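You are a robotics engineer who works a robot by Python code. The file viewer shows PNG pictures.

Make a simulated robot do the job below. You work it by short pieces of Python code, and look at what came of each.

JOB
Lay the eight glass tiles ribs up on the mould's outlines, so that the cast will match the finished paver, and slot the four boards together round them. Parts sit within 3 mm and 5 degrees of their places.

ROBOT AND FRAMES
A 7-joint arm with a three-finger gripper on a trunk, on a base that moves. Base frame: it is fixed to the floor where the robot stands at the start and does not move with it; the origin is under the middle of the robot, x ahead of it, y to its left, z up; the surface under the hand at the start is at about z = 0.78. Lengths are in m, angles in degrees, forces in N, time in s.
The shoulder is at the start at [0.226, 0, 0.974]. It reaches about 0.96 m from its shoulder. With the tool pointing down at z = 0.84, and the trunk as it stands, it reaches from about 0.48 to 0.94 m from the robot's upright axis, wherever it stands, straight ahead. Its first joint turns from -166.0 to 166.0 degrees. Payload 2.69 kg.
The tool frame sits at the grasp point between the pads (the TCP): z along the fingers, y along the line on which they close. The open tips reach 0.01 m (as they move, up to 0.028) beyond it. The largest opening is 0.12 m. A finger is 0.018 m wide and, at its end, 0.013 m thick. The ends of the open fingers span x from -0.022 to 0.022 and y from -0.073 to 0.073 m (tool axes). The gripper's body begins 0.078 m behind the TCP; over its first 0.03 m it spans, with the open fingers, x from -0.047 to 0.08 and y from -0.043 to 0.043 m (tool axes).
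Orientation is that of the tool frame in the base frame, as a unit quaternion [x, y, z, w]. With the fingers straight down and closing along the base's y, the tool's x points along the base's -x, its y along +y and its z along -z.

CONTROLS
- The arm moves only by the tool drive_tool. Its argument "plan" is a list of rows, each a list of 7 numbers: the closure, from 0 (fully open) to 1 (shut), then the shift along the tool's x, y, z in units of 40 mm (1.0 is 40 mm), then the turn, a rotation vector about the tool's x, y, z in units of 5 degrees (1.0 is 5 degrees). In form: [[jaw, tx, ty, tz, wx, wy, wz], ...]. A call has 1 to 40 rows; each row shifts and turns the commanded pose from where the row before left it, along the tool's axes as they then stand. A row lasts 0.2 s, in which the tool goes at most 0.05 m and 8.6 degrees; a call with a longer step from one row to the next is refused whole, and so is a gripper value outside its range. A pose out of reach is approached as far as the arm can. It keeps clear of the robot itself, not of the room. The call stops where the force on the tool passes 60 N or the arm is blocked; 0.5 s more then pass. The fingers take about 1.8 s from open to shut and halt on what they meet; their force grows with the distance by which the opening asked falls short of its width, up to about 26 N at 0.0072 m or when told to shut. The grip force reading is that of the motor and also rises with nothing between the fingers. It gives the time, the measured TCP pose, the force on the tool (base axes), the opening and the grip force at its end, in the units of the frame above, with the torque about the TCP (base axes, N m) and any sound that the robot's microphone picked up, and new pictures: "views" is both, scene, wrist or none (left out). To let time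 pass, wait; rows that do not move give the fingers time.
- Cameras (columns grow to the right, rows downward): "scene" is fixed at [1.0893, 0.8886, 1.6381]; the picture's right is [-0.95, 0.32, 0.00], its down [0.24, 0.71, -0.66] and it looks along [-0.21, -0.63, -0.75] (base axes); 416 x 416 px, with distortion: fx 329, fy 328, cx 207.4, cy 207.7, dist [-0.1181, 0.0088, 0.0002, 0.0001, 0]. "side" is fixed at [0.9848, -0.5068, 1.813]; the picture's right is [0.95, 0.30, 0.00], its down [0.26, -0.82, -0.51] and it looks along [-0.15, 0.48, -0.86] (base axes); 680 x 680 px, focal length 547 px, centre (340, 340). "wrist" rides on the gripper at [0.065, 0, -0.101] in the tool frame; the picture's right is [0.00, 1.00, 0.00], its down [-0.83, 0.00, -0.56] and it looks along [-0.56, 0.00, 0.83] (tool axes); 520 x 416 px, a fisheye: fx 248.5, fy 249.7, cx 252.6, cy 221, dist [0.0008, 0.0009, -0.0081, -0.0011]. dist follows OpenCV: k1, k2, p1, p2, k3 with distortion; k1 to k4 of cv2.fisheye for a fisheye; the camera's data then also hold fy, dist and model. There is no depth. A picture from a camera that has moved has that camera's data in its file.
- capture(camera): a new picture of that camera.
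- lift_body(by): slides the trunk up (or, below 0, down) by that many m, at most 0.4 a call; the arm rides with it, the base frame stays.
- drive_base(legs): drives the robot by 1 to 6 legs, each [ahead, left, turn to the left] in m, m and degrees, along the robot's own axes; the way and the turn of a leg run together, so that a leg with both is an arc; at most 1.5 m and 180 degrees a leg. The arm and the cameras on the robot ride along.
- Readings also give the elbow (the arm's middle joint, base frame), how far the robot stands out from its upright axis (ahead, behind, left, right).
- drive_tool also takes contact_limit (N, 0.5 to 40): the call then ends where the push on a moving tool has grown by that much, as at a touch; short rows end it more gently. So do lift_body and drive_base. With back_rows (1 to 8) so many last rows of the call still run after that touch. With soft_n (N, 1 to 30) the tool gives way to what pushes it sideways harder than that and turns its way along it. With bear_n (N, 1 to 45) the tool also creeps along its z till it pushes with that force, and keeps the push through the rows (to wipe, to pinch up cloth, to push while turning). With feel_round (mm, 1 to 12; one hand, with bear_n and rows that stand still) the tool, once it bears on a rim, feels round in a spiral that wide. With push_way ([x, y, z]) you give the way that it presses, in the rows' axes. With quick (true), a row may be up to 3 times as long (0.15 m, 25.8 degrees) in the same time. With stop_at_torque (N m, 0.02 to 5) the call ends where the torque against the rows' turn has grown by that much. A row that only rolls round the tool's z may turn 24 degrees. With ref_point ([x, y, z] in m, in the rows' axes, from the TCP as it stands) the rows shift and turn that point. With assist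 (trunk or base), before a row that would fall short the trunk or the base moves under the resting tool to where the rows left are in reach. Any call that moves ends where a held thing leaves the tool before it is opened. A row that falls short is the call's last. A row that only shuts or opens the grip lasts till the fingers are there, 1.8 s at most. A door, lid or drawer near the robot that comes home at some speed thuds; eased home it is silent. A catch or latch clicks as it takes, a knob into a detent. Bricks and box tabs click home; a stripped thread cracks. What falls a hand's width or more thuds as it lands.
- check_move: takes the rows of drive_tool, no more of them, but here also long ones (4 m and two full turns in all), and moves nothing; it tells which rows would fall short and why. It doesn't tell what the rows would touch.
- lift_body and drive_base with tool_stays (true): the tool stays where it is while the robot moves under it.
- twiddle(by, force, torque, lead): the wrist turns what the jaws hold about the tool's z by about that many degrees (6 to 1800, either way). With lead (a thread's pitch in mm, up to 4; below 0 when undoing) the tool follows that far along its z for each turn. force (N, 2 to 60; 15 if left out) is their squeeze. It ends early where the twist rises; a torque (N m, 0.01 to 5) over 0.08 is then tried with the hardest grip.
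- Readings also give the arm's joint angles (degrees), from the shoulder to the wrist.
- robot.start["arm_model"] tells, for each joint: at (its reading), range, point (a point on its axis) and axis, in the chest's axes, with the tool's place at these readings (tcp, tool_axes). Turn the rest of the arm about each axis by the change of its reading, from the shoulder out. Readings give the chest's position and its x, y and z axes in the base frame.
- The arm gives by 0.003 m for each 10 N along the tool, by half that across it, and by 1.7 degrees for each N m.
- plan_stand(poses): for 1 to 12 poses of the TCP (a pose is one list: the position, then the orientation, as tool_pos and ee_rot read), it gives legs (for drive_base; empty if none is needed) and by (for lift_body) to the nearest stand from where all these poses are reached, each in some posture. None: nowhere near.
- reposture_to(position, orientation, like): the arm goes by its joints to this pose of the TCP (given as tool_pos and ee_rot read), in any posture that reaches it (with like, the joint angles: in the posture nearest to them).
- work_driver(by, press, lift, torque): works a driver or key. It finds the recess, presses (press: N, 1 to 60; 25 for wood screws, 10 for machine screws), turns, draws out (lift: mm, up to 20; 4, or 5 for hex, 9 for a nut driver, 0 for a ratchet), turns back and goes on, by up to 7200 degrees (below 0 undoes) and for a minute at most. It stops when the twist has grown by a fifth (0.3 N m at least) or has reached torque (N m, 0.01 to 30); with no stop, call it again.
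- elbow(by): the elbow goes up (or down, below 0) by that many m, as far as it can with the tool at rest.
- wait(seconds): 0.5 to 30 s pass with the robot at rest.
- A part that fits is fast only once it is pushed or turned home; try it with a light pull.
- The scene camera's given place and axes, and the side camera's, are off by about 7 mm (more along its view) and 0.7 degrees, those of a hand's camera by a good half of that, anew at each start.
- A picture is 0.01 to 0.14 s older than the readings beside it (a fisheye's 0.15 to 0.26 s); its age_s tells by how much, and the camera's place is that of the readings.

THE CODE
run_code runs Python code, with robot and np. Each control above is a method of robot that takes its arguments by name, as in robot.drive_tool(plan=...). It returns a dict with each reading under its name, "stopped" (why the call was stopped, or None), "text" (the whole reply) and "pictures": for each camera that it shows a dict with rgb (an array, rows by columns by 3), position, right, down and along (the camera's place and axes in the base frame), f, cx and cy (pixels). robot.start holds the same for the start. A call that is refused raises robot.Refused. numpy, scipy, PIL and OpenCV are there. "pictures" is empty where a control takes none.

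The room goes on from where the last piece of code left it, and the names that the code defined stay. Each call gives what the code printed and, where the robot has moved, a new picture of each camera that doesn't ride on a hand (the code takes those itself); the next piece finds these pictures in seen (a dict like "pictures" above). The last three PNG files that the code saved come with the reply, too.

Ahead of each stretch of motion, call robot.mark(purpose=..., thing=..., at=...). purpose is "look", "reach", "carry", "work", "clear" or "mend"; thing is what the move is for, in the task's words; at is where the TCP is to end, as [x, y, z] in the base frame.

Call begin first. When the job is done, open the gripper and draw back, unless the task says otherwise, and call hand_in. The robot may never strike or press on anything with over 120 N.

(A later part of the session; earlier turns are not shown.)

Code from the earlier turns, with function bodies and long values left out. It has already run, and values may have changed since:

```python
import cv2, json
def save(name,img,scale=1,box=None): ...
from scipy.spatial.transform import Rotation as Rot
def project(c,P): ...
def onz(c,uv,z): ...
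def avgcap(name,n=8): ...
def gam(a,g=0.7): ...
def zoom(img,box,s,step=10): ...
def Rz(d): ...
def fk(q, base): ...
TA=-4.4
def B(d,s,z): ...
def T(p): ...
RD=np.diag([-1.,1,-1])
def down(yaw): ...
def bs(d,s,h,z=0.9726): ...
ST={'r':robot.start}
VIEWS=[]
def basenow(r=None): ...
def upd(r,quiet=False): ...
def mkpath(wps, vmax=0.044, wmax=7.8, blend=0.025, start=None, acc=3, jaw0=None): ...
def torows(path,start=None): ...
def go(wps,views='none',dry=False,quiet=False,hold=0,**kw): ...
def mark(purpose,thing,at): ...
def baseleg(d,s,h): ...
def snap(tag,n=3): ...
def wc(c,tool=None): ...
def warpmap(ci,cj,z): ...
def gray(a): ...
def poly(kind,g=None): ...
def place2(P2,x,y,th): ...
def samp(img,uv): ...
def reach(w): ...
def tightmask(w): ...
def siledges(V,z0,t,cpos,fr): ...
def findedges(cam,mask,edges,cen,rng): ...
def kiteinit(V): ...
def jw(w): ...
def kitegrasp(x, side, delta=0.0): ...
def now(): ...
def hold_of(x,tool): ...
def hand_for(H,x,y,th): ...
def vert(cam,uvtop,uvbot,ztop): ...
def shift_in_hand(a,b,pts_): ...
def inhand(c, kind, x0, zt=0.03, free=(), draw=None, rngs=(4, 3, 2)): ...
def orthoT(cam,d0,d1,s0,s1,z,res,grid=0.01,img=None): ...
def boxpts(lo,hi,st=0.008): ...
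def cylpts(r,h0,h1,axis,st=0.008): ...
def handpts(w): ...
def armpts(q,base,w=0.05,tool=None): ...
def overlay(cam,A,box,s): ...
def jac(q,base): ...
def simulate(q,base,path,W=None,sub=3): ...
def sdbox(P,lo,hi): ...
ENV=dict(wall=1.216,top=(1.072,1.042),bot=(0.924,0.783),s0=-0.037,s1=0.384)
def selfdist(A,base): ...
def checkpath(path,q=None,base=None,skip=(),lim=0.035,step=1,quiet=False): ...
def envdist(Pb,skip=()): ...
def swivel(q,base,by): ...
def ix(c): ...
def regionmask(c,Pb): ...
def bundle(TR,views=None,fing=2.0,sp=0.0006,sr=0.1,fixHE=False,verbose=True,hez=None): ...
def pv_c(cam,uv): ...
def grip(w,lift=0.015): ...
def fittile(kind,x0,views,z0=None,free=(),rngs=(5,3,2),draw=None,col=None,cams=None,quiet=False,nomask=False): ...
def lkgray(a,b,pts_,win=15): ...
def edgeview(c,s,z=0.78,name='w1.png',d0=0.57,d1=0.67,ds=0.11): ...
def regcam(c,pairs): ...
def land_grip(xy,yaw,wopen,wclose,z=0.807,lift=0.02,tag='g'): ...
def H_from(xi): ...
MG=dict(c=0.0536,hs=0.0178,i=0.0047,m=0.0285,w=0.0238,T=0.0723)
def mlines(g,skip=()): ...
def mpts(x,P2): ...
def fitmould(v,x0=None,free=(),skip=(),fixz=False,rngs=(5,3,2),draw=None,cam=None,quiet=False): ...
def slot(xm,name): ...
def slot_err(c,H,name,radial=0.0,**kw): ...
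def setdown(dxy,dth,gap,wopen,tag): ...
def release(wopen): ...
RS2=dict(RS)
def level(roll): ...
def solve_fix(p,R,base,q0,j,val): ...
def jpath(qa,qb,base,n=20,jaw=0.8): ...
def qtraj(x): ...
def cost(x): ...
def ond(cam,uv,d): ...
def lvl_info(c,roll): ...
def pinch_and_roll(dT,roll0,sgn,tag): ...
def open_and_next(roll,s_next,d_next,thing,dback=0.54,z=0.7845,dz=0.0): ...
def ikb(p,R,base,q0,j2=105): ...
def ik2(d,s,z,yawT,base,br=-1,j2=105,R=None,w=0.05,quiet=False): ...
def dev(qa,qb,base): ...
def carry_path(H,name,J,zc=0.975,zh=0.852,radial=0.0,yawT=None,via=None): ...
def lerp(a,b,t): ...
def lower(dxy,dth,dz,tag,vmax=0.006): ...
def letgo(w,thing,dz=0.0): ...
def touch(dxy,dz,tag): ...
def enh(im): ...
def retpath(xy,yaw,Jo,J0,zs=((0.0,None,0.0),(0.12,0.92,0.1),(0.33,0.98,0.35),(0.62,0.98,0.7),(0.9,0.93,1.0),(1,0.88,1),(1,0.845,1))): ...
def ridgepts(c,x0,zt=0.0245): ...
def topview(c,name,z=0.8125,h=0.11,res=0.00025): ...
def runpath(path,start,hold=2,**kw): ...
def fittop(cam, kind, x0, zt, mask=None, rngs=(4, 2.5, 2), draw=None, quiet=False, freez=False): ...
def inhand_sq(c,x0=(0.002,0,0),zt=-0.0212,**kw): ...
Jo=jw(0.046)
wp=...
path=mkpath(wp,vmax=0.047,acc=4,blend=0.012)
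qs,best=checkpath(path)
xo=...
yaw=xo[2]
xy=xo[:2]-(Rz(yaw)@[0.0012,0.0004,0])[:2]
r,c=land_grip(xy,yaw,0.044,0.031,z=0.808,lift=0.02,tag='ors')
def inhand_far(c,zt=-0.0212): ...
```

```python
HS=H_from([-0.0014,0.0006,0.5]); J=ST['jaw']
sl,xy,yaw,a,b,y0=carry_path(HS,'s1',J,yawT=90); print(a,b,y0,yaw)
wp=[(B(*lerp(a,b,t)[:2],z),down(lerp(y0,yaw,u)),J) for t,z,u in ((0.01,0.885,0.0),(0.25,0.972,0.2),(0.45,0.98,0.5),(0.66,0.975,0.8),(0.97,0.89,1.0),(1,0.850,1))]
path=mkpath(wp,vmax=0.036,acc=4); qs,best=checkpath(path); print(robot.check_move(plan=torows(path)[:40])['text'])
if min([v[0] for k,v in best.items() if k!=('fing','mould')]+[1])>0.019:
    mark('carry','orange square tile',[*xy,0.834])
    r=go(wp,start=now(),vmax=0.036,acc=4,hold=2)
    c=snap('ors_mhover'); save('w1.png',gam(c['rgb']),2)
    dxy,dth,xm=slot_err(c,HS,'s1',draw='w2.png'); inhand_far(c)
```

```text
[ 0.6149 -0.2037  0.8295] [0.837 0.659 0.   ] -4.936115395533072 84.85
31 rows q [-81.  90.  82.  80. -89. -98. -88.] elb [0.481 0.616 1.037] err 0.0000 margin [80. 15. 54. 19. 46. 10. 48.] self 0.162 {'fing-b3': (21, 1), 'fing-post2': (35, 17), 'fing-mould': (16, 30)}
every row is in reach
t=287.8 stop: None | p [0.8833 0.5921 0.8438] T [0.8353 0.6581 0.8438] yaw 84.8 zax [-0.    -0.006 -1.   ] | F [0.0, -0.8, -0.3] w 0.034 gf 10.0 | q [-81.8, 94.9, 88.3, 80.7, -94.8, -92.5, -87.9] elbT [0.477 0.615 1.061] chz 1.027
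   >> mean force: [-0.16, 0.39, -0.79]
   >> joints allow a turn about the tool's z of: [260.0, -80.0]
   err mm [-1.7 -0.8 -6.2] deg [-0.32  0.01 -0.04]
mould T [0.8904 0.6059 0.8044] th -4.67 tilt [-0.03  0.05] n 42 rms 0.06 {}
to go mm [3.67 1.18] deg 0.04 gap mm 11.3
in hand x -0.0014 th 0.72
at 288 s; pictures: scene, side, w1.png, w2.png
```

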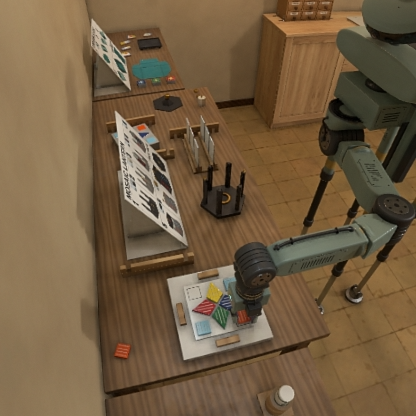

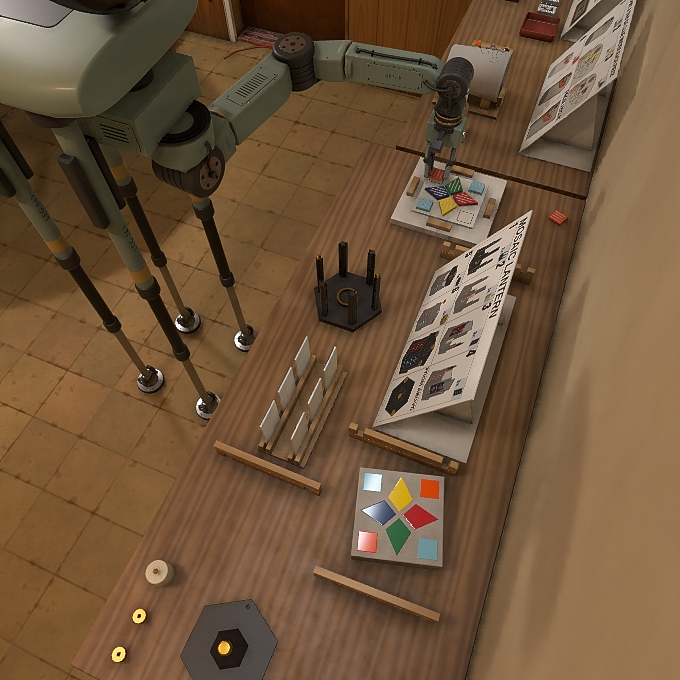

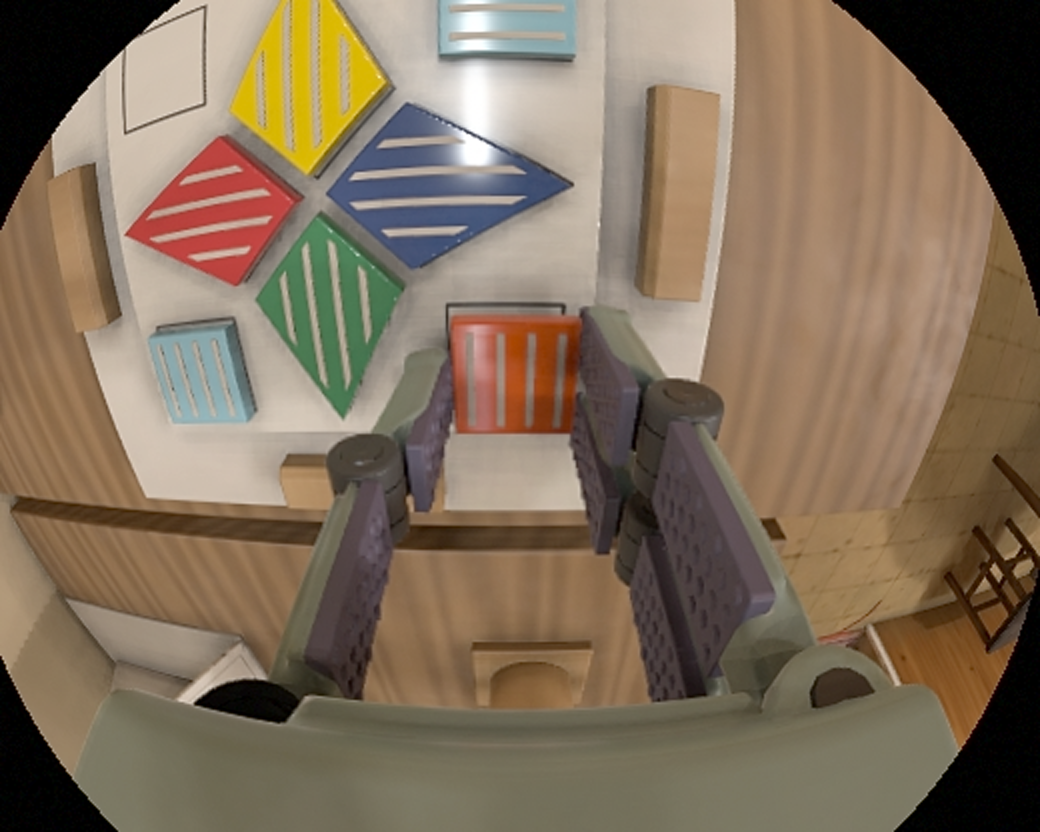

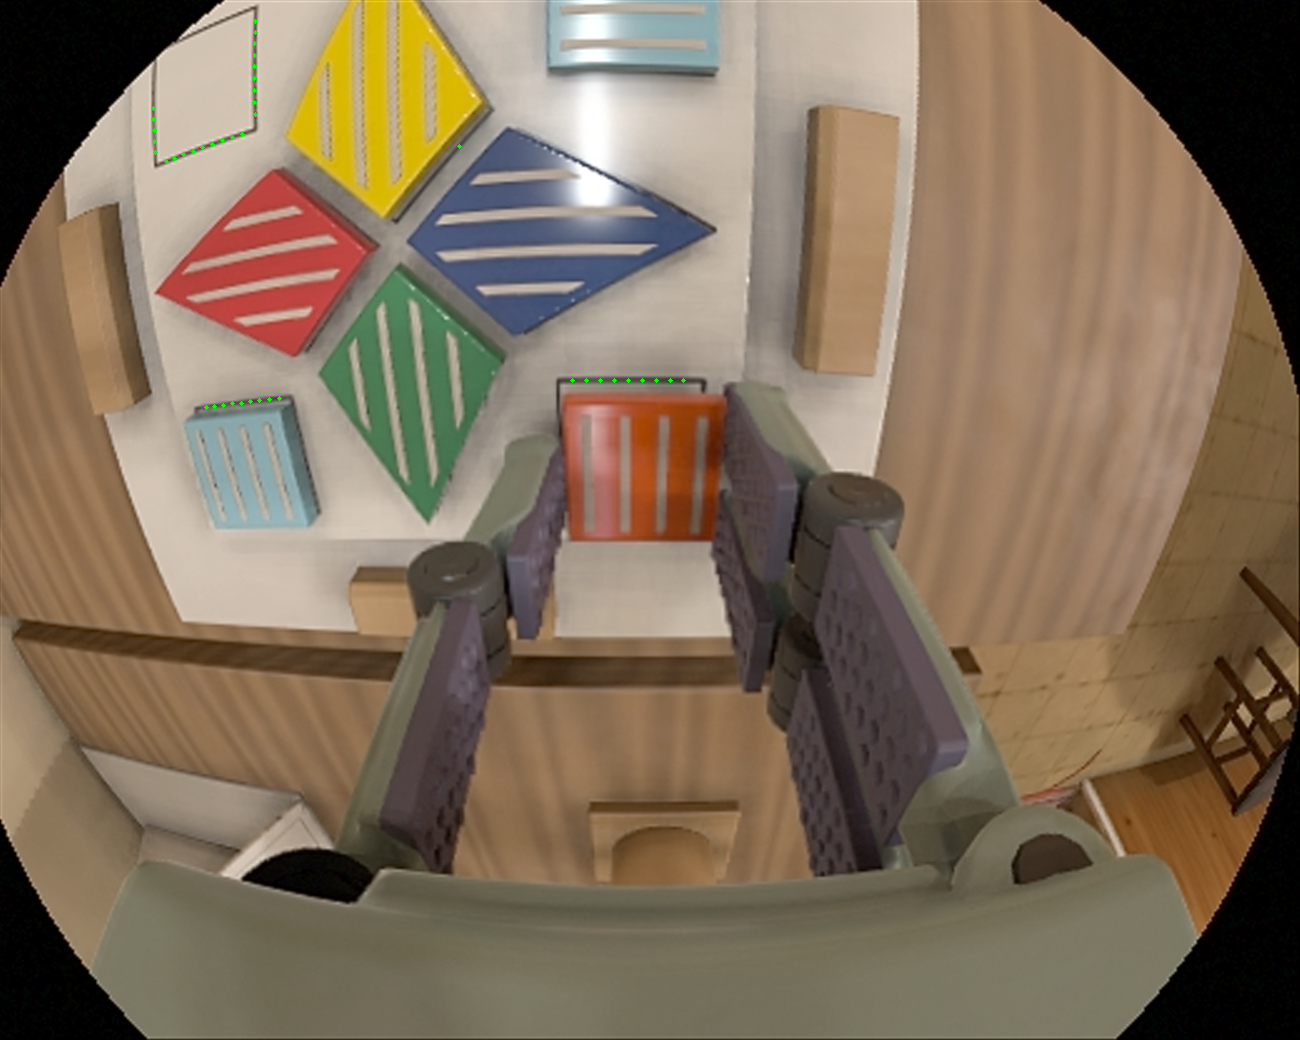

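```python
def sq_direct(c,H,gap):
    # near line and the two side stubs of the outline under the held square, in the hand frame
    y=c['rgb'].astype(float).mean(2); cam=wc(c,(np.zeros(3),RD))
    pr=y[135:175,240:272].mean(1); rid=np.minimum(pr[:-4],pr[4:])-pr[2:-2]; j=np.argmax(rid)+2; w=np.clip(min(pr[j-2],pr[j+2])-pr[j-2:j+3],0,None); row=135+(w*np.arange(j-2,j+3)).sum()/w.sum()
    r0=int(round(row))+2; pc=y[r0:r0+2,205:305].mean(0); rid=np.minimum(pc[:-4],pc[4:])-pc[2:-2]; cols=[]
    for lo,hi in ((5,35),(65,95)):
        j=lo+np.argmax(rid[lo:hi])+2; w=np.clip(min(pc[j-2],pc[j+2])-pc[j-2:j+3],0,None); cols.append((205+(w*np.arange(j-2,j+3)).sum()/max(w.sum(),1e-6),rid[j-2]))
    z=-0.028-gap; P=onz(cam,np.array([[cols[0][0],r0+0.5],[cols[1][0],r0+0.5],[256,row]]),z)
    hs=MG['hs']; ex=P[2,0]+hs-H['off'][0]; eyl=P[0,1]+hs-H['off'][1]; eyr=P[1,1]-hs-H['off'][1]
    print('row %.1f cols'%row,np.round(cols,1).tolist(),'hand-frame to go mm: x %.2f y(left) %.2f y(right) %.2f'%(ex*1e3,eyl*1e3,eyr*1e3)); return ex,eyl,eyr
for t,H,g in (('lbs_low2',H_from([-0.0002,0.0006,0]),0.0045),('lbs_mhover',H_from([-0.0002,0.0006,0]),0.0145)): sq_direct([v for v in VIEWS if v['tag']==t][-1],H,g)
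e=sq_direct(c,HS,0.0105)
```

```text
row 154.8 cols [[229.1, 68.2], [290.8, 11.7]] hand-frame to go mm: x -0.40 y(left) 1.13 y(right) 1.52
row 150.2 cols [[225.4, 70.7], [282.7, 55.7]] hand-frame to go mm: x 0.05 y(left) -2.04 y(right) -2.03
row 151.9 cols [[223.1, 92.7], [281.2, 72.0]] hand-frame to go mm: x 1.02 y(left) -3.00 y(right) -3.30
at 288 s; pictures: none, as the robot has not moved
```

```python
c=lower(B(0.0033,0.0011,0)[:2],0,0.008,'ors_low')
dxy,dth,xm=slot_err(c,HS,'s1'); save('w1.png',zoom(gam(c['rgb']),(170,110,350,270),5)); sq_direct(c,HS,0.003)
```

```text
t=289.0 stop: None | p [0.8869 0.5931 0.8356] T [0.8388 0.6594 0.8356] yaw 84.9 zax [ 0.002  0.004 -1.   ] | F [0.9, -0.3, -0.6] w 0.034 gf 9.2 | q [-81.3, 94.3, 88.7, 80.3, -93.9, -91.9, -87.9] elbT [0.48  0.616 1.055] chz 1.027
   >> mean force: [0.16, 0.33, -0.62]
   >> joints allow a turn about the tool's z of: [260.0, -80.0]
   err mm [ 0.2 -0.6 -0.1] deg [ 0.24 -0.09  0.1 ]
mould T [0.8902 0.6067 0.8048] th -4.73 tilt [-0.06  0.06] n 37 rms 0.07 {}
to go mm [0.08 0.49] deg -0.05 gap mm 3.1
row 154.7 cols [[227.8, 15.8], [290.8, 14.7]] hand-frame to go mm: x 0.27 y(left) 0.53 y(right) 1.26
at 289 s; pictures: scene, side, w1.png
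```

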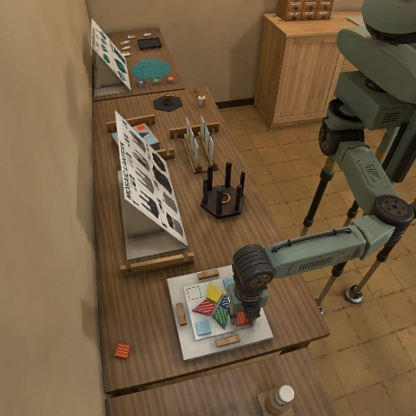

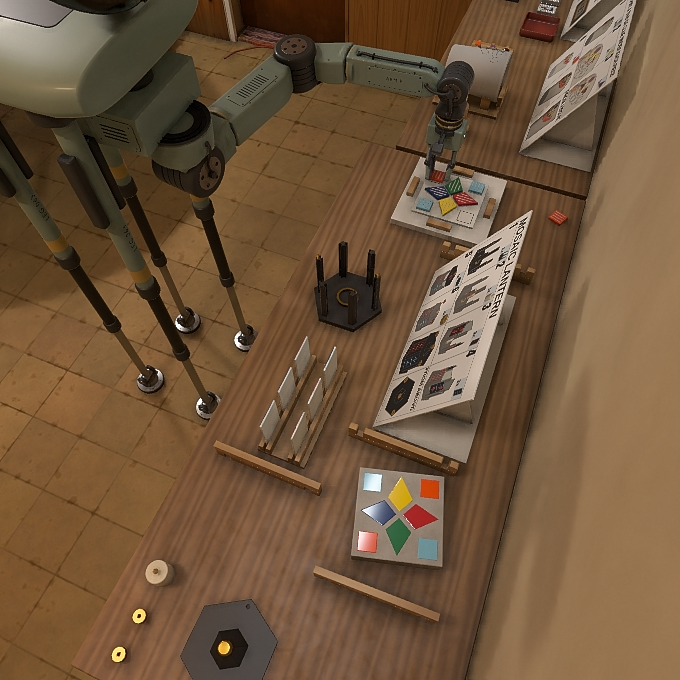

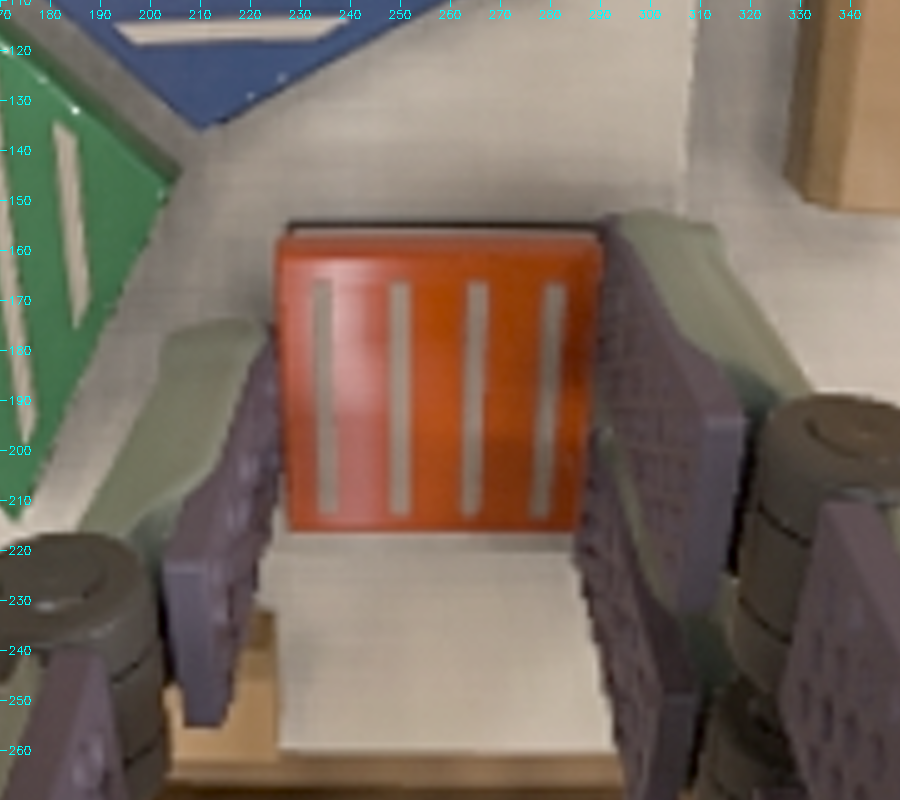

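```python
c=touch(B(-0.0003,0.0002,0)[:2],0.0028,'ors_set')
dxy,dth,xm=slot_err(c,HS,'s1'); save('w1.png',zoom(gam(c['rgb']),(170,110,350,270),5))
```

```text
t=289.7 stop: None | p [0.8862 0.5943 0.8345] T [0.838  0.6605 0.8345] yaw 84.9 zax [-0.001  0.004 -1.   ] | F [0.6, 0.1, 1.2] w 0.034 gf 10.3 | q [-81.3, 94.2, 88.8, 80.3, -93.7, -91.8, -87.9] elbT [0.476 0.616 1.055] chz 1.027
   >> mean force: [0.34, 0.03, 0.74]
   >> joints allow a turn about the tool's z of: [260.0, -80.0]
   err mm [-0.3  0.2  1.4] deg [0.07 0.17 0.07]
mould T [0.889  0.6058 0.805 ] th -4.69 tilt [-0.07  0.03] n 40 rms 0.07 {}
to go mm [-0.36 -0.48] deg 0.00 gap mm 1.5
at 290 s; pictures: scene, side, w1.png
```

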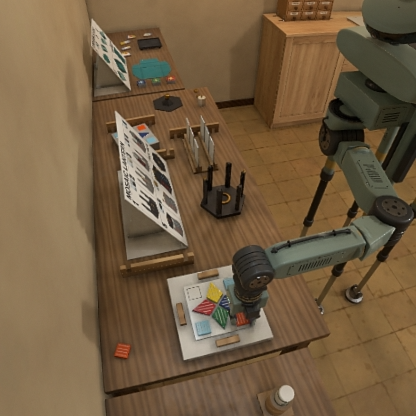

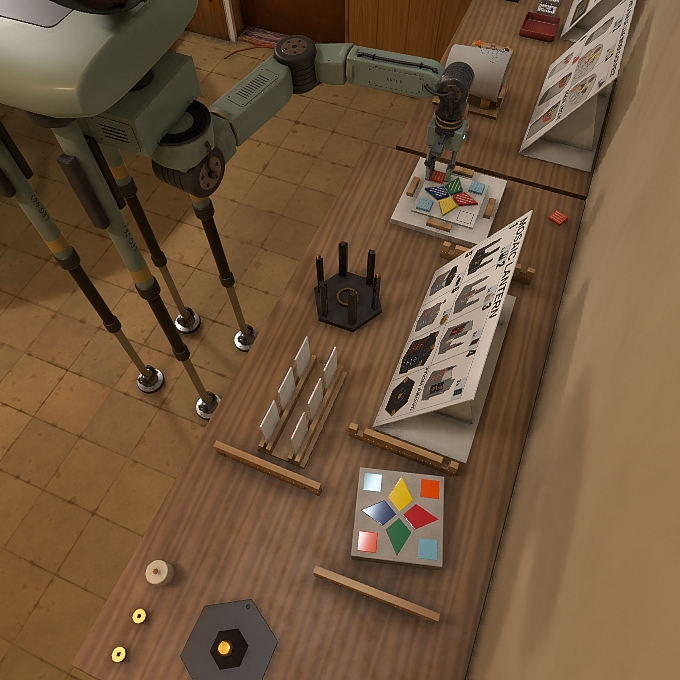

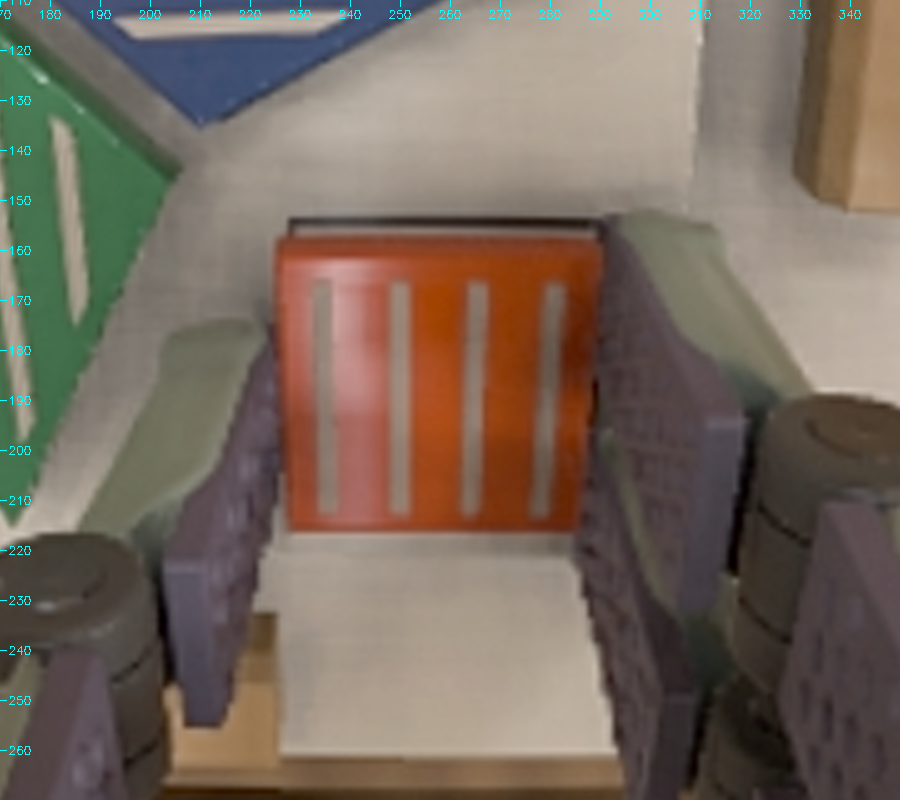

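```python
p,R=now(); J=ST['jaw']; dv=R@RD@np.array([-0.0009,0.0013,0]); print(T(dv))
r=go([(p+dv+[0,0,0.0003],R,J),(p+dv+[0,0,-0.0003],R,J)],start=(p,R),vmax=0.001,acc=1,blend=0,hold=2)
c=snap('ors_set2'); dxy,dth,xm=slot_err(c,HS,'s1'); save('w1.png',zoom(gam(c['rgb']),(170,110,350,270),5))
```

```text
[-0.0013 -0.0009 -0.    ]
t=290.8 stop: None | p [0.8845 0.5938 0.8343] T [0.8363 0.6599 0.8343] yaw 84.9 zax [-0.001  0.001 -1.   ] | F [1.0, 0.6, 2.1] w 0.034 gf 9.7 | q [-81.5, 94.1, 88.8, 80.6, -93.7, -91.9, -88.0] elbT [0.477 0.619 1.055] chz 1.0271
   >> mean force: [0.54, 0.23, 2.4]
   >> joints allow a turn about the tool's z of: [260.0, -80.0]
   err mm [-0.2  0.6  0.1] deg [-0.14  0.1   0.08]
mould T [0.8896 0.6062 0.8052] th -4.79 tilt [-0.08  0.05] n 32 rms 0.08 {}
to go mm [1.25 0.43] deg -0.15 gap mm 1.4
at 291 s; pictures: scene, side, w1.png
```

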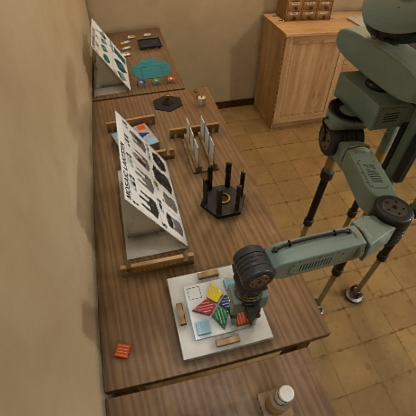

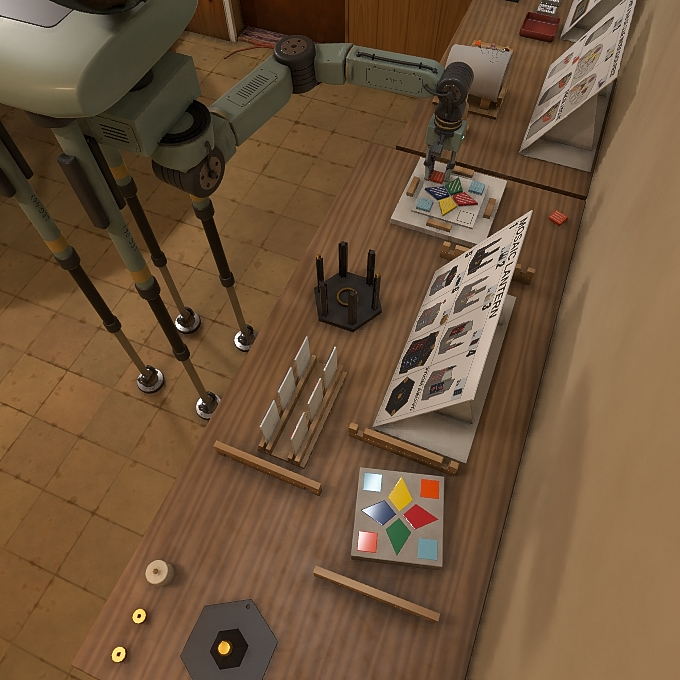

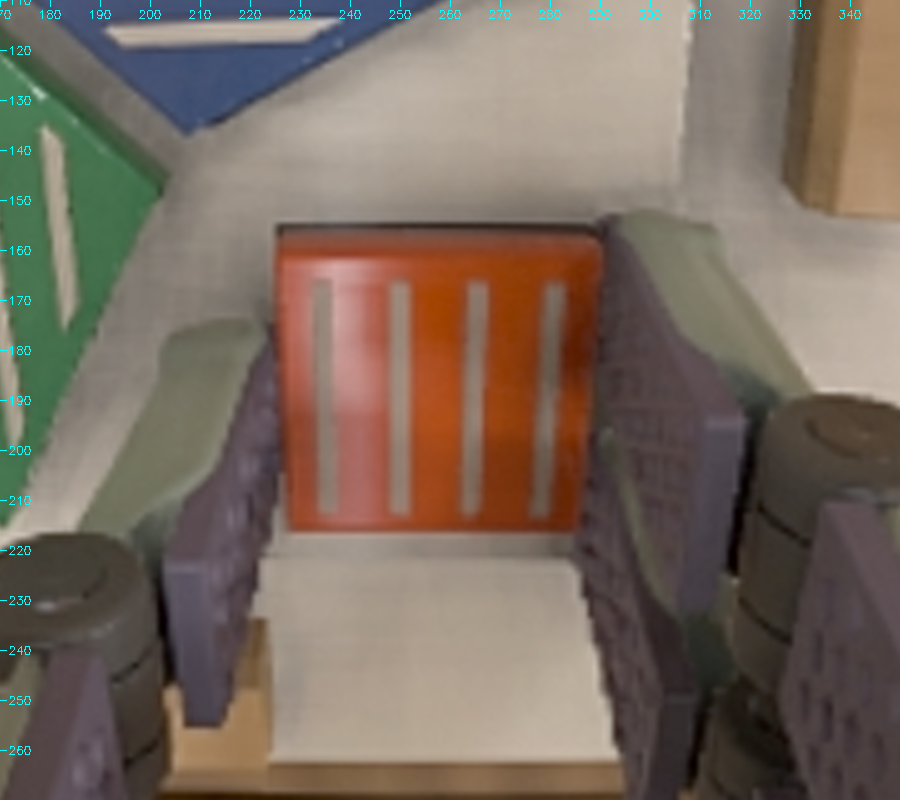

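```python
print(ENV)
for t in ('lbr_mhover','lbr_low','lbs_mhover','green_hover'):
    v=[v for v in VIEWS if v['tag']==t][-1]
    try: fittop(wc(v),'square',[*B(1.150,0.659,0)[:2],-27.6],0.7865,None,rngs=(3,2,2))
    except Exception as e: print(e)
for bd in [(0.40,0.22),(0.36,0.36),(0.32,0.45)]:
    D=bs(*bd,0,1.03); print(bd)
    for y in (-23.2,66.8,-113.2): ik2(1.150,0.659,0.808,y,D,w=0.044)
    ik2(0.941,0.553,0.834,-90,D); ik2(1.02,0.434,0.831,0,D); ik2(0.888,0.52,0.851,0,D); ik2(0.888,0.69,0.851,0,D); ik2(0.974,0.605,0.851,-90,D)
F=bs(0.30,0.12,0,1.03); print('F')
for a in [(1.02,0.434,0.831,0),(0.986,-0.0625,0.831,0),(0.95,-0.0625,0.831,0),(0.767,-0.195,0.831,0),(1.02,-0.322,0.831,0),(0.888,0.52,0.851,0),(0.888,0.69,0.851,0),(0.974,0.605,0.851,-90),(0.804,0.605,0.851,-90),(0.83,0.12,1.0,0),(0.83,0.12,1.0,-45)]: ik2(*a,F,w=0.03)
```

```text
{'wall': 1.207, 'top': (1.067, 1.047), 'bot': (0.918, 0.785), 's0': -0.038, 's1': 0.383}
square top xy [1.2061 0.5668] T [1.159  0.6577] th -27.44 bias 0.15 z 0.7865 [ 6 14  7 14] rms 0.52
square top xy [1.206  0.5667] T [1.159  0.6576] th -26.87 bias -0.20 z 0.7865 [ 8 14  7 14] rms 0.42
square top xy [1.2042 0.5739] T [1.1566 0.6646] th -27.00 bias -0.04 z 0.7865 [14 14 13 14] rms 0.27
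square top xy [1.2054 0.5642] T [1.1586 0.655 ] th -28.45 bias 0.06 z 0.7865 [12 14  3 14] rms 0.63
(0.4, 0.22)
(1.15, 0.659, 0.808, -23.2) [ -61.  105.  122.   49. -123.  -77.   43.] c 0.000 elb [0.82 0.51 1.1 ] self 0.198 {'body-wall': 5, 'drum-wall': 13}
(1.15, 0.659, 0.808, 66.8) [ -61.  105.  122.   49. -123.  -77.  -47.] c 0.000 elb [0.82 0.51 1.1 ] self 0.198 {'body-wall': 9, 'drum-wall': 13}
(1.15, 0.659, 0.808, -113.2) [ -61.  105.  122.   49. -123.  -77.  133.] c 0.000 elb [0.82 0.51 1.1 ] self 0.198 {'body-wall': 9, 'drum-wall': 13}
(0.941, 0.553, 0.834, -90) [-103.  105.   94.  112. -102.  -81.   82.] c 0.000 elb [0.58 0.57 1.12] self 0.094 {}
(1.02, 0.434, 0.831, 0) [ -86.  105.   94.  114. -102.  -80.  -27.] c 0.000 elb [0.69 0.56 1.12] self 0.129 {'body-stand': 8, 'drum-stand': 30}
(0.888, 0.52, 0.851, 0) [-112.  105.   89.  124. -103.  -83.  -11.] c 0.000 elb [0.53 0.56 1.12] self 0.082 {}
(0.888, 0.69, 0.851, 0) [-108.  105.   96.   94. -105.  -83.   15.] c 0.000 elb [0.55 0.56 1.12] self 0.087 {}
(0.974, 0.605, 0.851, -90) [ -97.  105.   95.   99. -104.  -83.   90.] c 0.000 elb [0.62 0.57 1.12] self 0.104 {}
(0.36, 0.36)
(1.15, 0.659, 0.808, -23.2) [ -59.  105.  111.   67. -113.  -77.   20.] c 0.000 elb [0.79 0.64 1.11] self 0.194 {'body-wall': 5, 'drum-wall': 20}
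(1.15, 0.659, 0.808, 66.8) [ -59.  105.  111.   67. -113.  -77.  -70.] c 0.000 elb [0.79 0.64 1.11] self 0.194 {'body-wall': 9, 'drum-wall': 21}
(1.15, 0.659, 0.808, -113.2) [ -59.  105.  111.   67. -113.  -77.  110.] c 0.000 elb [0.79 0.64 1.11] self 0.194 {'body-wall': 9, 'drum-wall': 20}
(0.941, 0.553, 0.834, -90) [ -90.  105.   92.  123. -102.  -80.   59.] c 0.000 elb [0.62 0.71 1.12] self 0.118 {}
(1.02, 0.434, 0.831, 0) [ -68.  105.   94.  116. -102.  -80.  -47.] c 0.000 elb [0.75 0.67 1.12] self 0.168 {'body-stand': 8, 'drum-stand': 35}
(0.888, 0.52, 0.851, 0) [ -96.  105.   86.  134. -104.  -82.  -37.] c 0.000 elb [0.58 0.71 1.13] self 0.104 {}
(0.888, 0.69, 0.851, 0) [-105.  105.   91.  114. -103.  -83.   -8.] c 0.000 elb [0.53 0.7  1.12] self 0.090 {}
(0.974, 0.605, 0.851, -90) [ -89.  105.   92.  112. -103.  -83.   68.] c 0.000 elb [0.63 0.71 1.12] self 0.121 {}
(0.32, 0.45)
(1.15, 0.659, 0.808, -23.2) [ -50.  105.  111.   67. -113.  -77.   12.] c 0.000 elb [0.8  0.7  1.11] self 0.210 {'body-wall': 5, 'drum-wall': 16}
(1.15, 0.659, 0.808, 66.8) [ -50.  105.  111.   67. -113.  -77.  -78.] c 0.000 elb [0.8  0.7  1.11] self 0.210 {'body-wall': 9, 'drum-wall': 16}
(1.15, 0.659, 0.808, -113.2) [ -50.  105.  111.   67. -113.  -77.  102.] c 0.000 elb [0.8  0.7  1.11] self 0.210 {'body-wall': 9, 'drum-wall': 16}
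(0.941, 0.553, 0.834, -90) [ -76.  105.   92.  122. -102.  -80.   45.] c 0.000 elb [0.66 0.78 1.12] self 0.149 {}
(1.02, 0.434, 0.831, 0) [ -52.  105.   95.  109. -103.  -80.  -55.] c 0.000 elb [0.79 0.7  1.12] self 0.197 {'body-stand': 8, 'drum-stand': 35}
(0.888, 0.52, 0.851, 0) [ -79.  105.   86.  133. -103.  -82.  -53.] c 0.000 elb [0.64 0.78 1.13] self 0.139 {}
(0.888, 0.69, 0.851, 0) [ -96.  105.   90.  120. -103.  -83.  -23.] c 0.000 elb [0.55 0.8  1.12] self 0.106 {}
(0.974, 0.605, 0.851, -90) [ -77.  105.   91.  112. -103.  -83.   55.] c 0.000 elb [0.66 0.78 1.12] self 0.147 {}
F
(1.02, 0.434, 0.831, 0) [ -73.  105.  102.   83. -107.  -80.   -7.] c 0.000 elb [0.66 0.44 1.12] self 0.161 {'body-stand': 8, 'drum-stand': 22}
(0.986, -0.0625, 0.831, 0) [ -30.  105.   96.  105. -103.  -80.  -72.] c 0.000 elb [0.84 0.27 1.12] self 0.226 {'body-stand': -2, 'drum-stand': 35, 'fore-stand': 47}
(0.95, -0.0625, 0.831, 0) [ -33.  105.   95.  112. -102.  -80.  -77.] c 0.000 elb [0.84 0.28 1.12] self 0.224 {'body-stand': 2}
(0.767, -0.195, 0.831, 0) [ -10.  105.   92.  124. -101.  -80. -113.] c 0.000 elb [0.87 0.15 1.12] self 0.235 {'body-panes': 7}
(1.02, -0.322, 0.831, 0) [  15.  105.  111.   58. -114.  -81.  -68.] c 0.000 elb [ 0.86 -0.    1.11] self 0.236 {}
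(0.888, 0.52, 0.851, 0) [ -95.  105.   96.   94. -105.  -83.    2.] c 0.000 elb [0.53 0.47 1.12] self 0.110 {}
(0.888, 0.69, 0.851, 0) [ -82.  105.  111.   52. -114.  -84.   34.] c 0.000 elb [0.61 0.46 1.11] self 0.146 {}
(0.974, 0.605, 0.851, -90) [ -75.  105.  107.   59. -112.  -84.  110.] c 0.000 elb [0.65 0.45 1.11] self 0.159 {}
(0.804, 0.605, 0.851, -90) [-105.  105.   97.   89. -105.  -83.  107.] c 0.000 elb [0.47 0.47 1.12] self 0.092 {}
(0.83, 0.12, 1.0, 0) [ -70.  105.   59.  130. -122. -102.  -68.] c 0.000 elb [0.67 0.43 1.14] self 0.147 {}
(0.83, 0.12, 1.0, -45) [ -70.  105.   59.  130. -122. -102.  -23.] c 0.000 elb [0.67 0.43 1.14] self 0.147 {}
at 291 s; pictures: none, as the robot has not moved
```

```python
r=letgo(0.039,'orange square tile'); print(r['gripper_width'],r.get('mean force'))
c=snap('ors_released'); save('w1.png',zoom(gam(c['rgb']),(170,110,350,270),5))
p,R=now(); J0=ST['jaw']
wp=[(p+[0,0,0.025],R,J0),(p+B(0.015,-0.035,0.062),down(66.8+TA),jw(0.044))]
path=mkpath(wp,vmax=0.03,acc=3,blend=0.008); checkpath(path)
r=go(wp,start=(p,R),vmax=0.03,acc=3,blend=0.008)
leg=baseleg(0.38,0.30,0); print(leg)
b0=basenow(); D=bs(0.38,0.30,0,b0[3]); q=np.array(r['joint angles']); A=armpts(q,D,0.044); cl={k:round(float(min(envdist(X).values())),3) for k,X in A.items()}; print(cl,T(fk(q,D)[0]))
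if min(cl.values())>0.04:
    mark('reach','last orange square tile',B(1.152,0.659,0.808))
    r=upd(robot.drive_base(legs=[leg])); print(T([*basenow()[:2],0]),basenow())
    c=snap('orr_far',5); save('w2.png',gam(c['rgb']),2)
```

```text
0.0385 [0.26, -0.07, 2.36]
6 rows q [-79.  98.  84.  81. -97. -97. -70.] elb [0.494 0.608 1.083] err 0.0000 margin [82. 26. 59. 66. 67. 18. 84.] self 0.172 {'fing-mould': (9, 0)}
t=293.5 stop: None | p [0.8958 0.5562 0.8958] T [0.8505 0.6233 0.8958] yaw 62.5 zax [-0.003  0.001 -1.   ] | F [0.3, -0.2, 0.6] w 0.044 gf 0.0 | q [-78.9, 98.0, 84.6, 81.8, -97.3, -96.6, -70.2] elbT [0.49  0.609 1.086] chz 1.0333
   >> joints allow a turn about the tool's z of: [240.0, -100.0]
   err mm [-1.3 -1.4 -0.7] deg [0.04 0.16 0.12]
[0.213873409538637, 0.034542398668894934, -0.3000000000000007]
{'fing': 0.066, 'body': 0.091, 'drum': 0.102, 'fore': 0.138, 'elb': 0.153, 'upp': 0.13, 'sho': 0.092} [1.0673 0.654  0.896 ]
t=295.6 stop: None | p [1.1064 0.5747 0.8965] T [1.059  0.6579 0.8965] yaw 62.5 zax [ 0.  0. -1.] | F [-0.1, -0.4, 0.3] w 0.044 gf 0.1 | q [-78.9, 98.0, 84.5, 81.8, -97.3, -96.6, -70.2] elbT [0.701 0.646 1.086] chz 1.0317
[0.3714 0.298  0.    ] (0.3932, 0.2686, -3.9, 1.0317)
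at 296 s; pictures: scene, side, w1.png, w2.png
```

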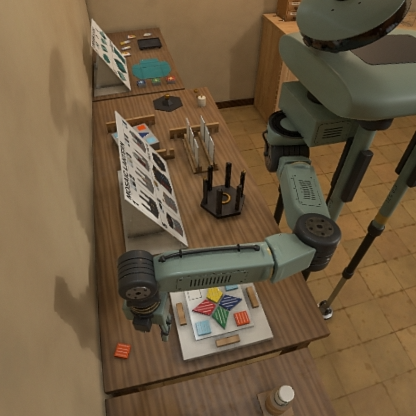

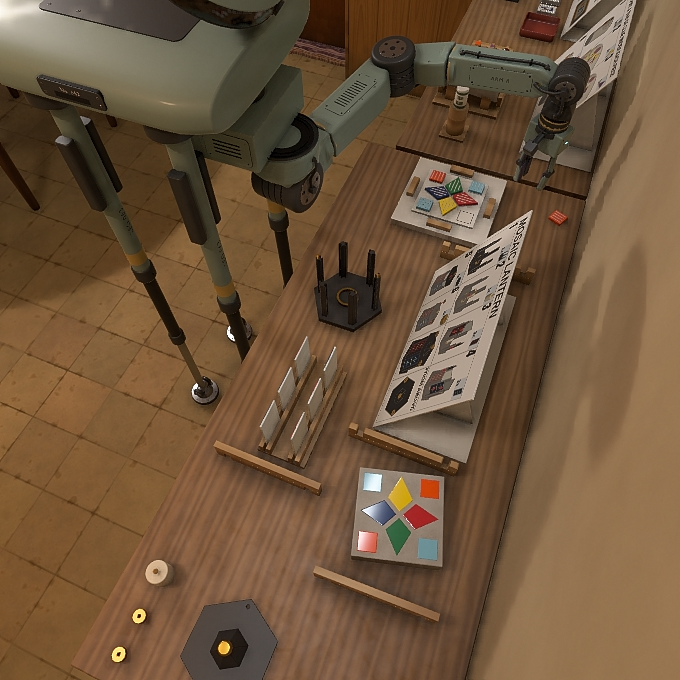

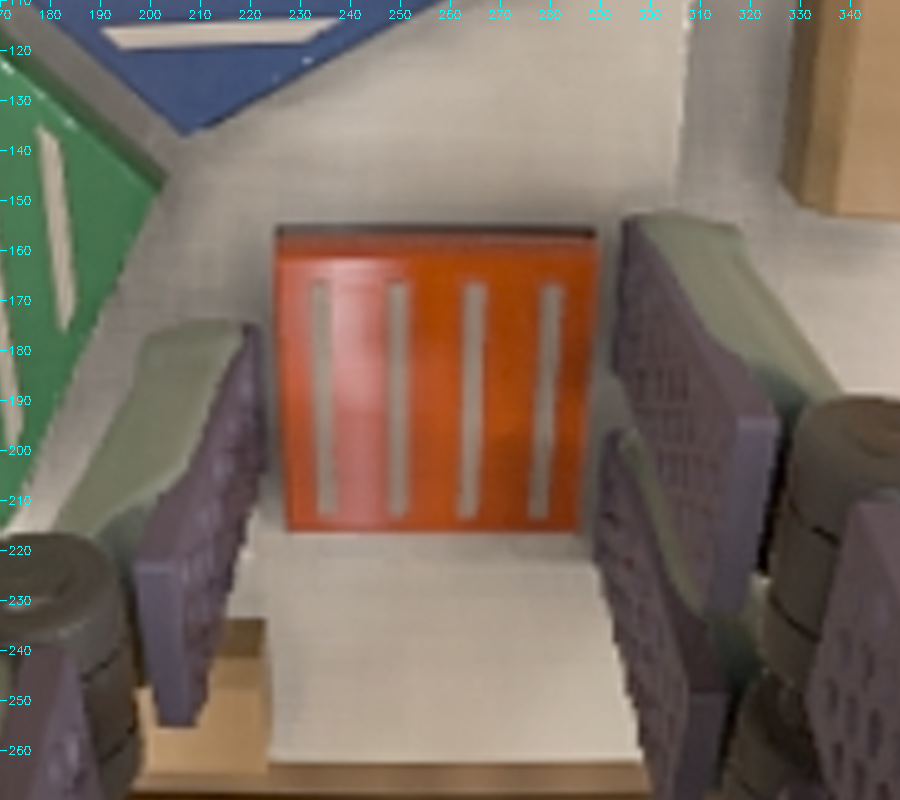

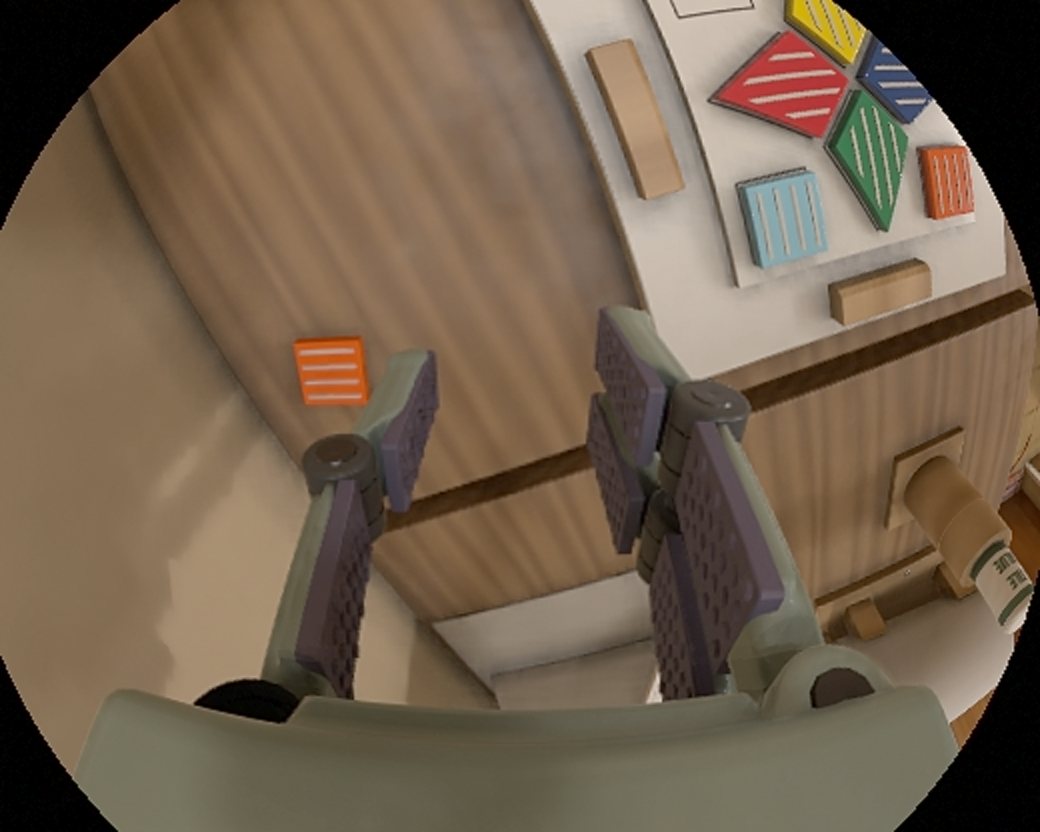

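```python
xr=fittop(wc(c),'square',[*B(1.152,0.659,0)[:2],-27.6],0.7865,tightmask(c['w']),rngs=(5,3,2),draw='w3.png')
cam=wc(c); cam['rgb']=gam(cam['rgb']); save('w1.png',orthoT(cam,1.10,1.25,0.52,0.76,0.78,0.00025,0.01))
S3,_=avgcap('side',8); RS2['rgb']=S3['rgb']
im=zoom(gam(S3['rgb']),(490,40,620,230),6,10); q=np.array(ST['r']['joint angles']); A=armpts(q,basenow(),0.044,tool=now()[0])
for k,cl in (('body',(255,0,0)),('drum',(0,255,0))):
    U=(project(RS2,A[k])-[490,40])*6; h=cv2.convexHull(U.astype(np.int32)); 
    for u in U[::2]: cv2.circle(im,(int(u[0]),int(u[1])),1,cl,-1)
save('w2.png',im)
```

```text
square top xy [1.2025 0.5674] T [1.1554 0.6579] th -27.06 bias -1.23 z 0.7865 [11  8 14 14] rms 1.02
at 296 s; pictures: w3.png, w1.png, w2.png
```

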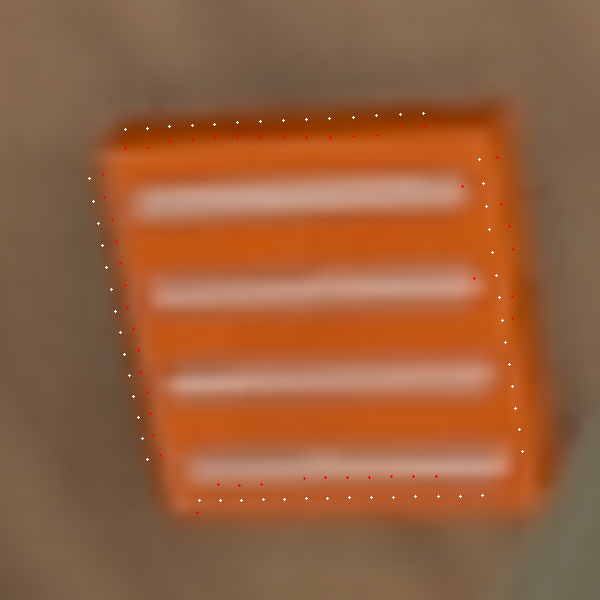

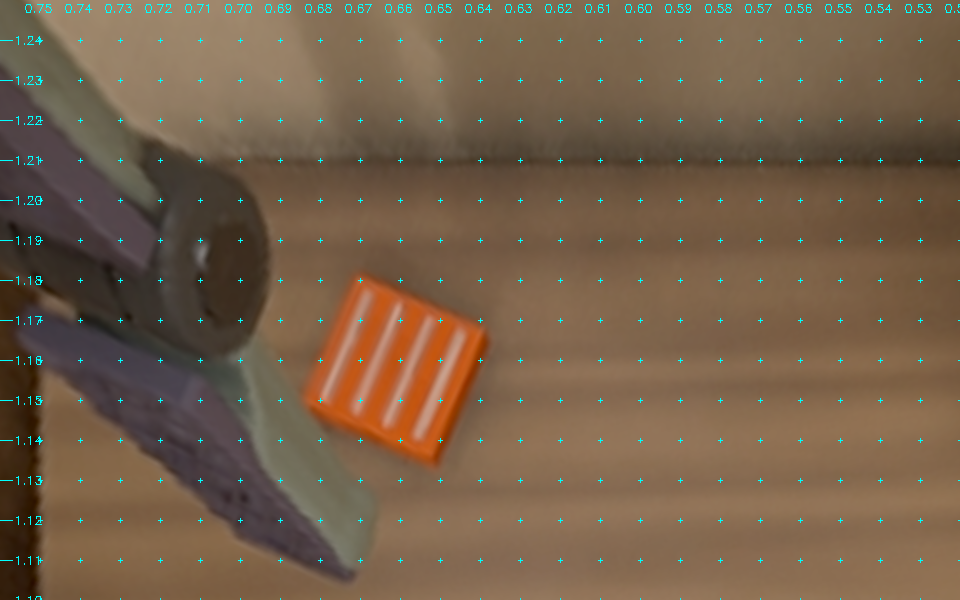

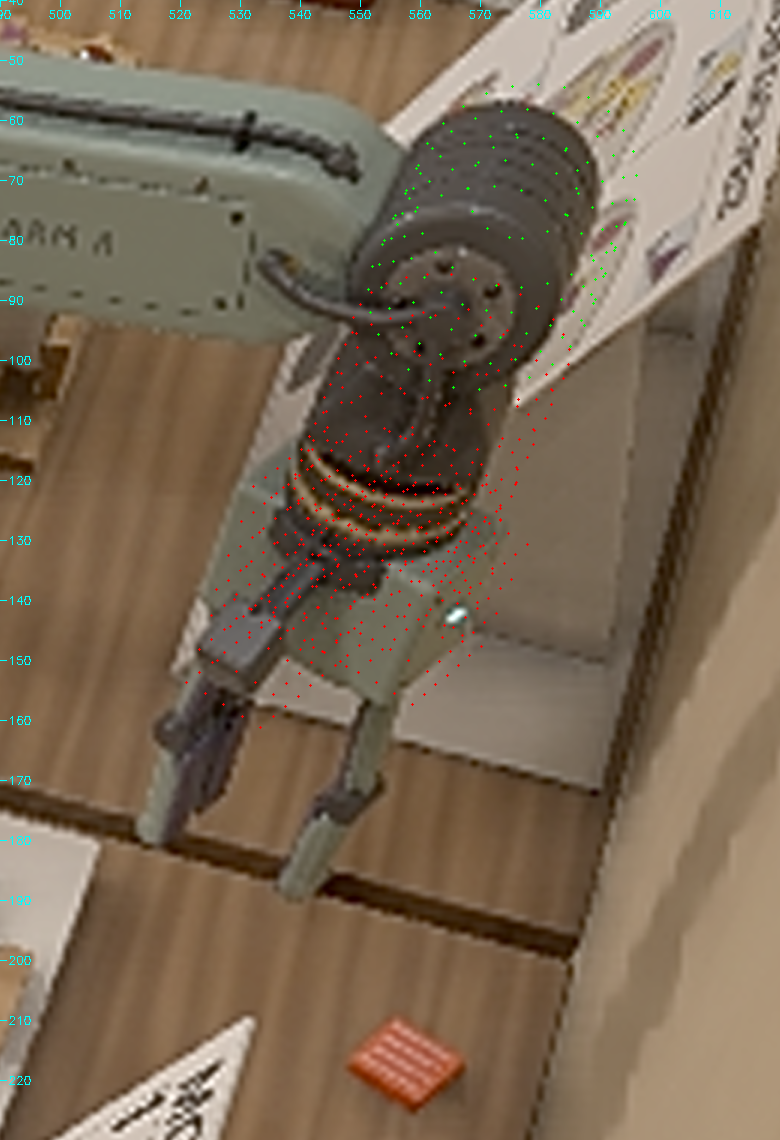

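```python
def Ry(a): return Rot.from_euler('y',a,degrees=True).as_matrix()
def lean(yaw,t): return Rz(yaw)@Ry(-t)@RD
xr=np.r_[B(1.1545,0.659,0)[:2],-27.3]; ENV['wall']=1.209
Rg=lean(xr[2],5); fw=Rz(xr[2])@np.array([1,0,0.])
pg=np.r_[xr[:2],0.8098]-fw*(0.004+0.0022)
ik2(*T(pg),0,basenow(),R=Rg,w=0.044)
Jo=jw(0.044)
wp=[(pg-fw*0.022+[0,0,0.04],Rg,Jo)]
path=mkpath(wp,vmax=0.03,wmax=8.3,acc=3); qs,best=checkpath(path)
r=go(wp,start=now(),vmax=0.03,wmax=8.3,acc=3,hold=2)
c=snap('orr_hover',5); save('w2.png',gam(c['rgb']),2)
xr=fittop(wc(c),'square',xr,0.7865,tightmask(c['w']),rngs=(3,2,1.5),draw='w3.png')
cam=wc(c); cam['rgb']=gam(cam['rgb']); save('w1.png',orthoT(cam,1.10,1.25,0.56,0.76,0.78,0.00025,0.01))
```

```text
(np.float64(1.1487886504854923), np.float64(0.6614125684908692), np.float64(0.8098), 0) [ -63.  105.  113.   64. -117.  -73.   29.] c 0.000 elb [0.78 0.6  1.11] self 0.187 {'body-wall': 15, 'drum-wall': 41}
13 rows q [-70.  92.  85.  67. -92. -91.  25.] elb [0.753 0.626 1.049] err 0.0000 margin [ 86.  26.  62.  65.  67.  19. 105.] self 0.176 {}
t=298.7 stop: None | p [1.177  0.5816 0.85  ] T [1.1289 0.6702 0.85  ] yaw -27.3 zax [ 0.074 -0.041 -0.996] | F [0.4, -0.5, 0.0] w 0.044 gf 0.1 | q [-70.1, 91.6, 84.0, 67.8, -91.4, -91.8, 25.3] elbT [0.758 0.627 1.047] chz 1.0312
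   >> mean force: [0.02, 0.03, 0.0]
   >> joints allow a turn about the tool's z of: [140.0, -200.0]
   err mm [0.4 0.2 0.2] deg [-0.04  0.17 -0.03]
square top xy [1.2025 0.5672] T [1.1554 0.6578] th -27.38 bias 0.12 z 0.7865 [14 13 14 13] rms 0.26
at 299 s; pictures: scene, side, w2.png, w3.png, w1.png
```

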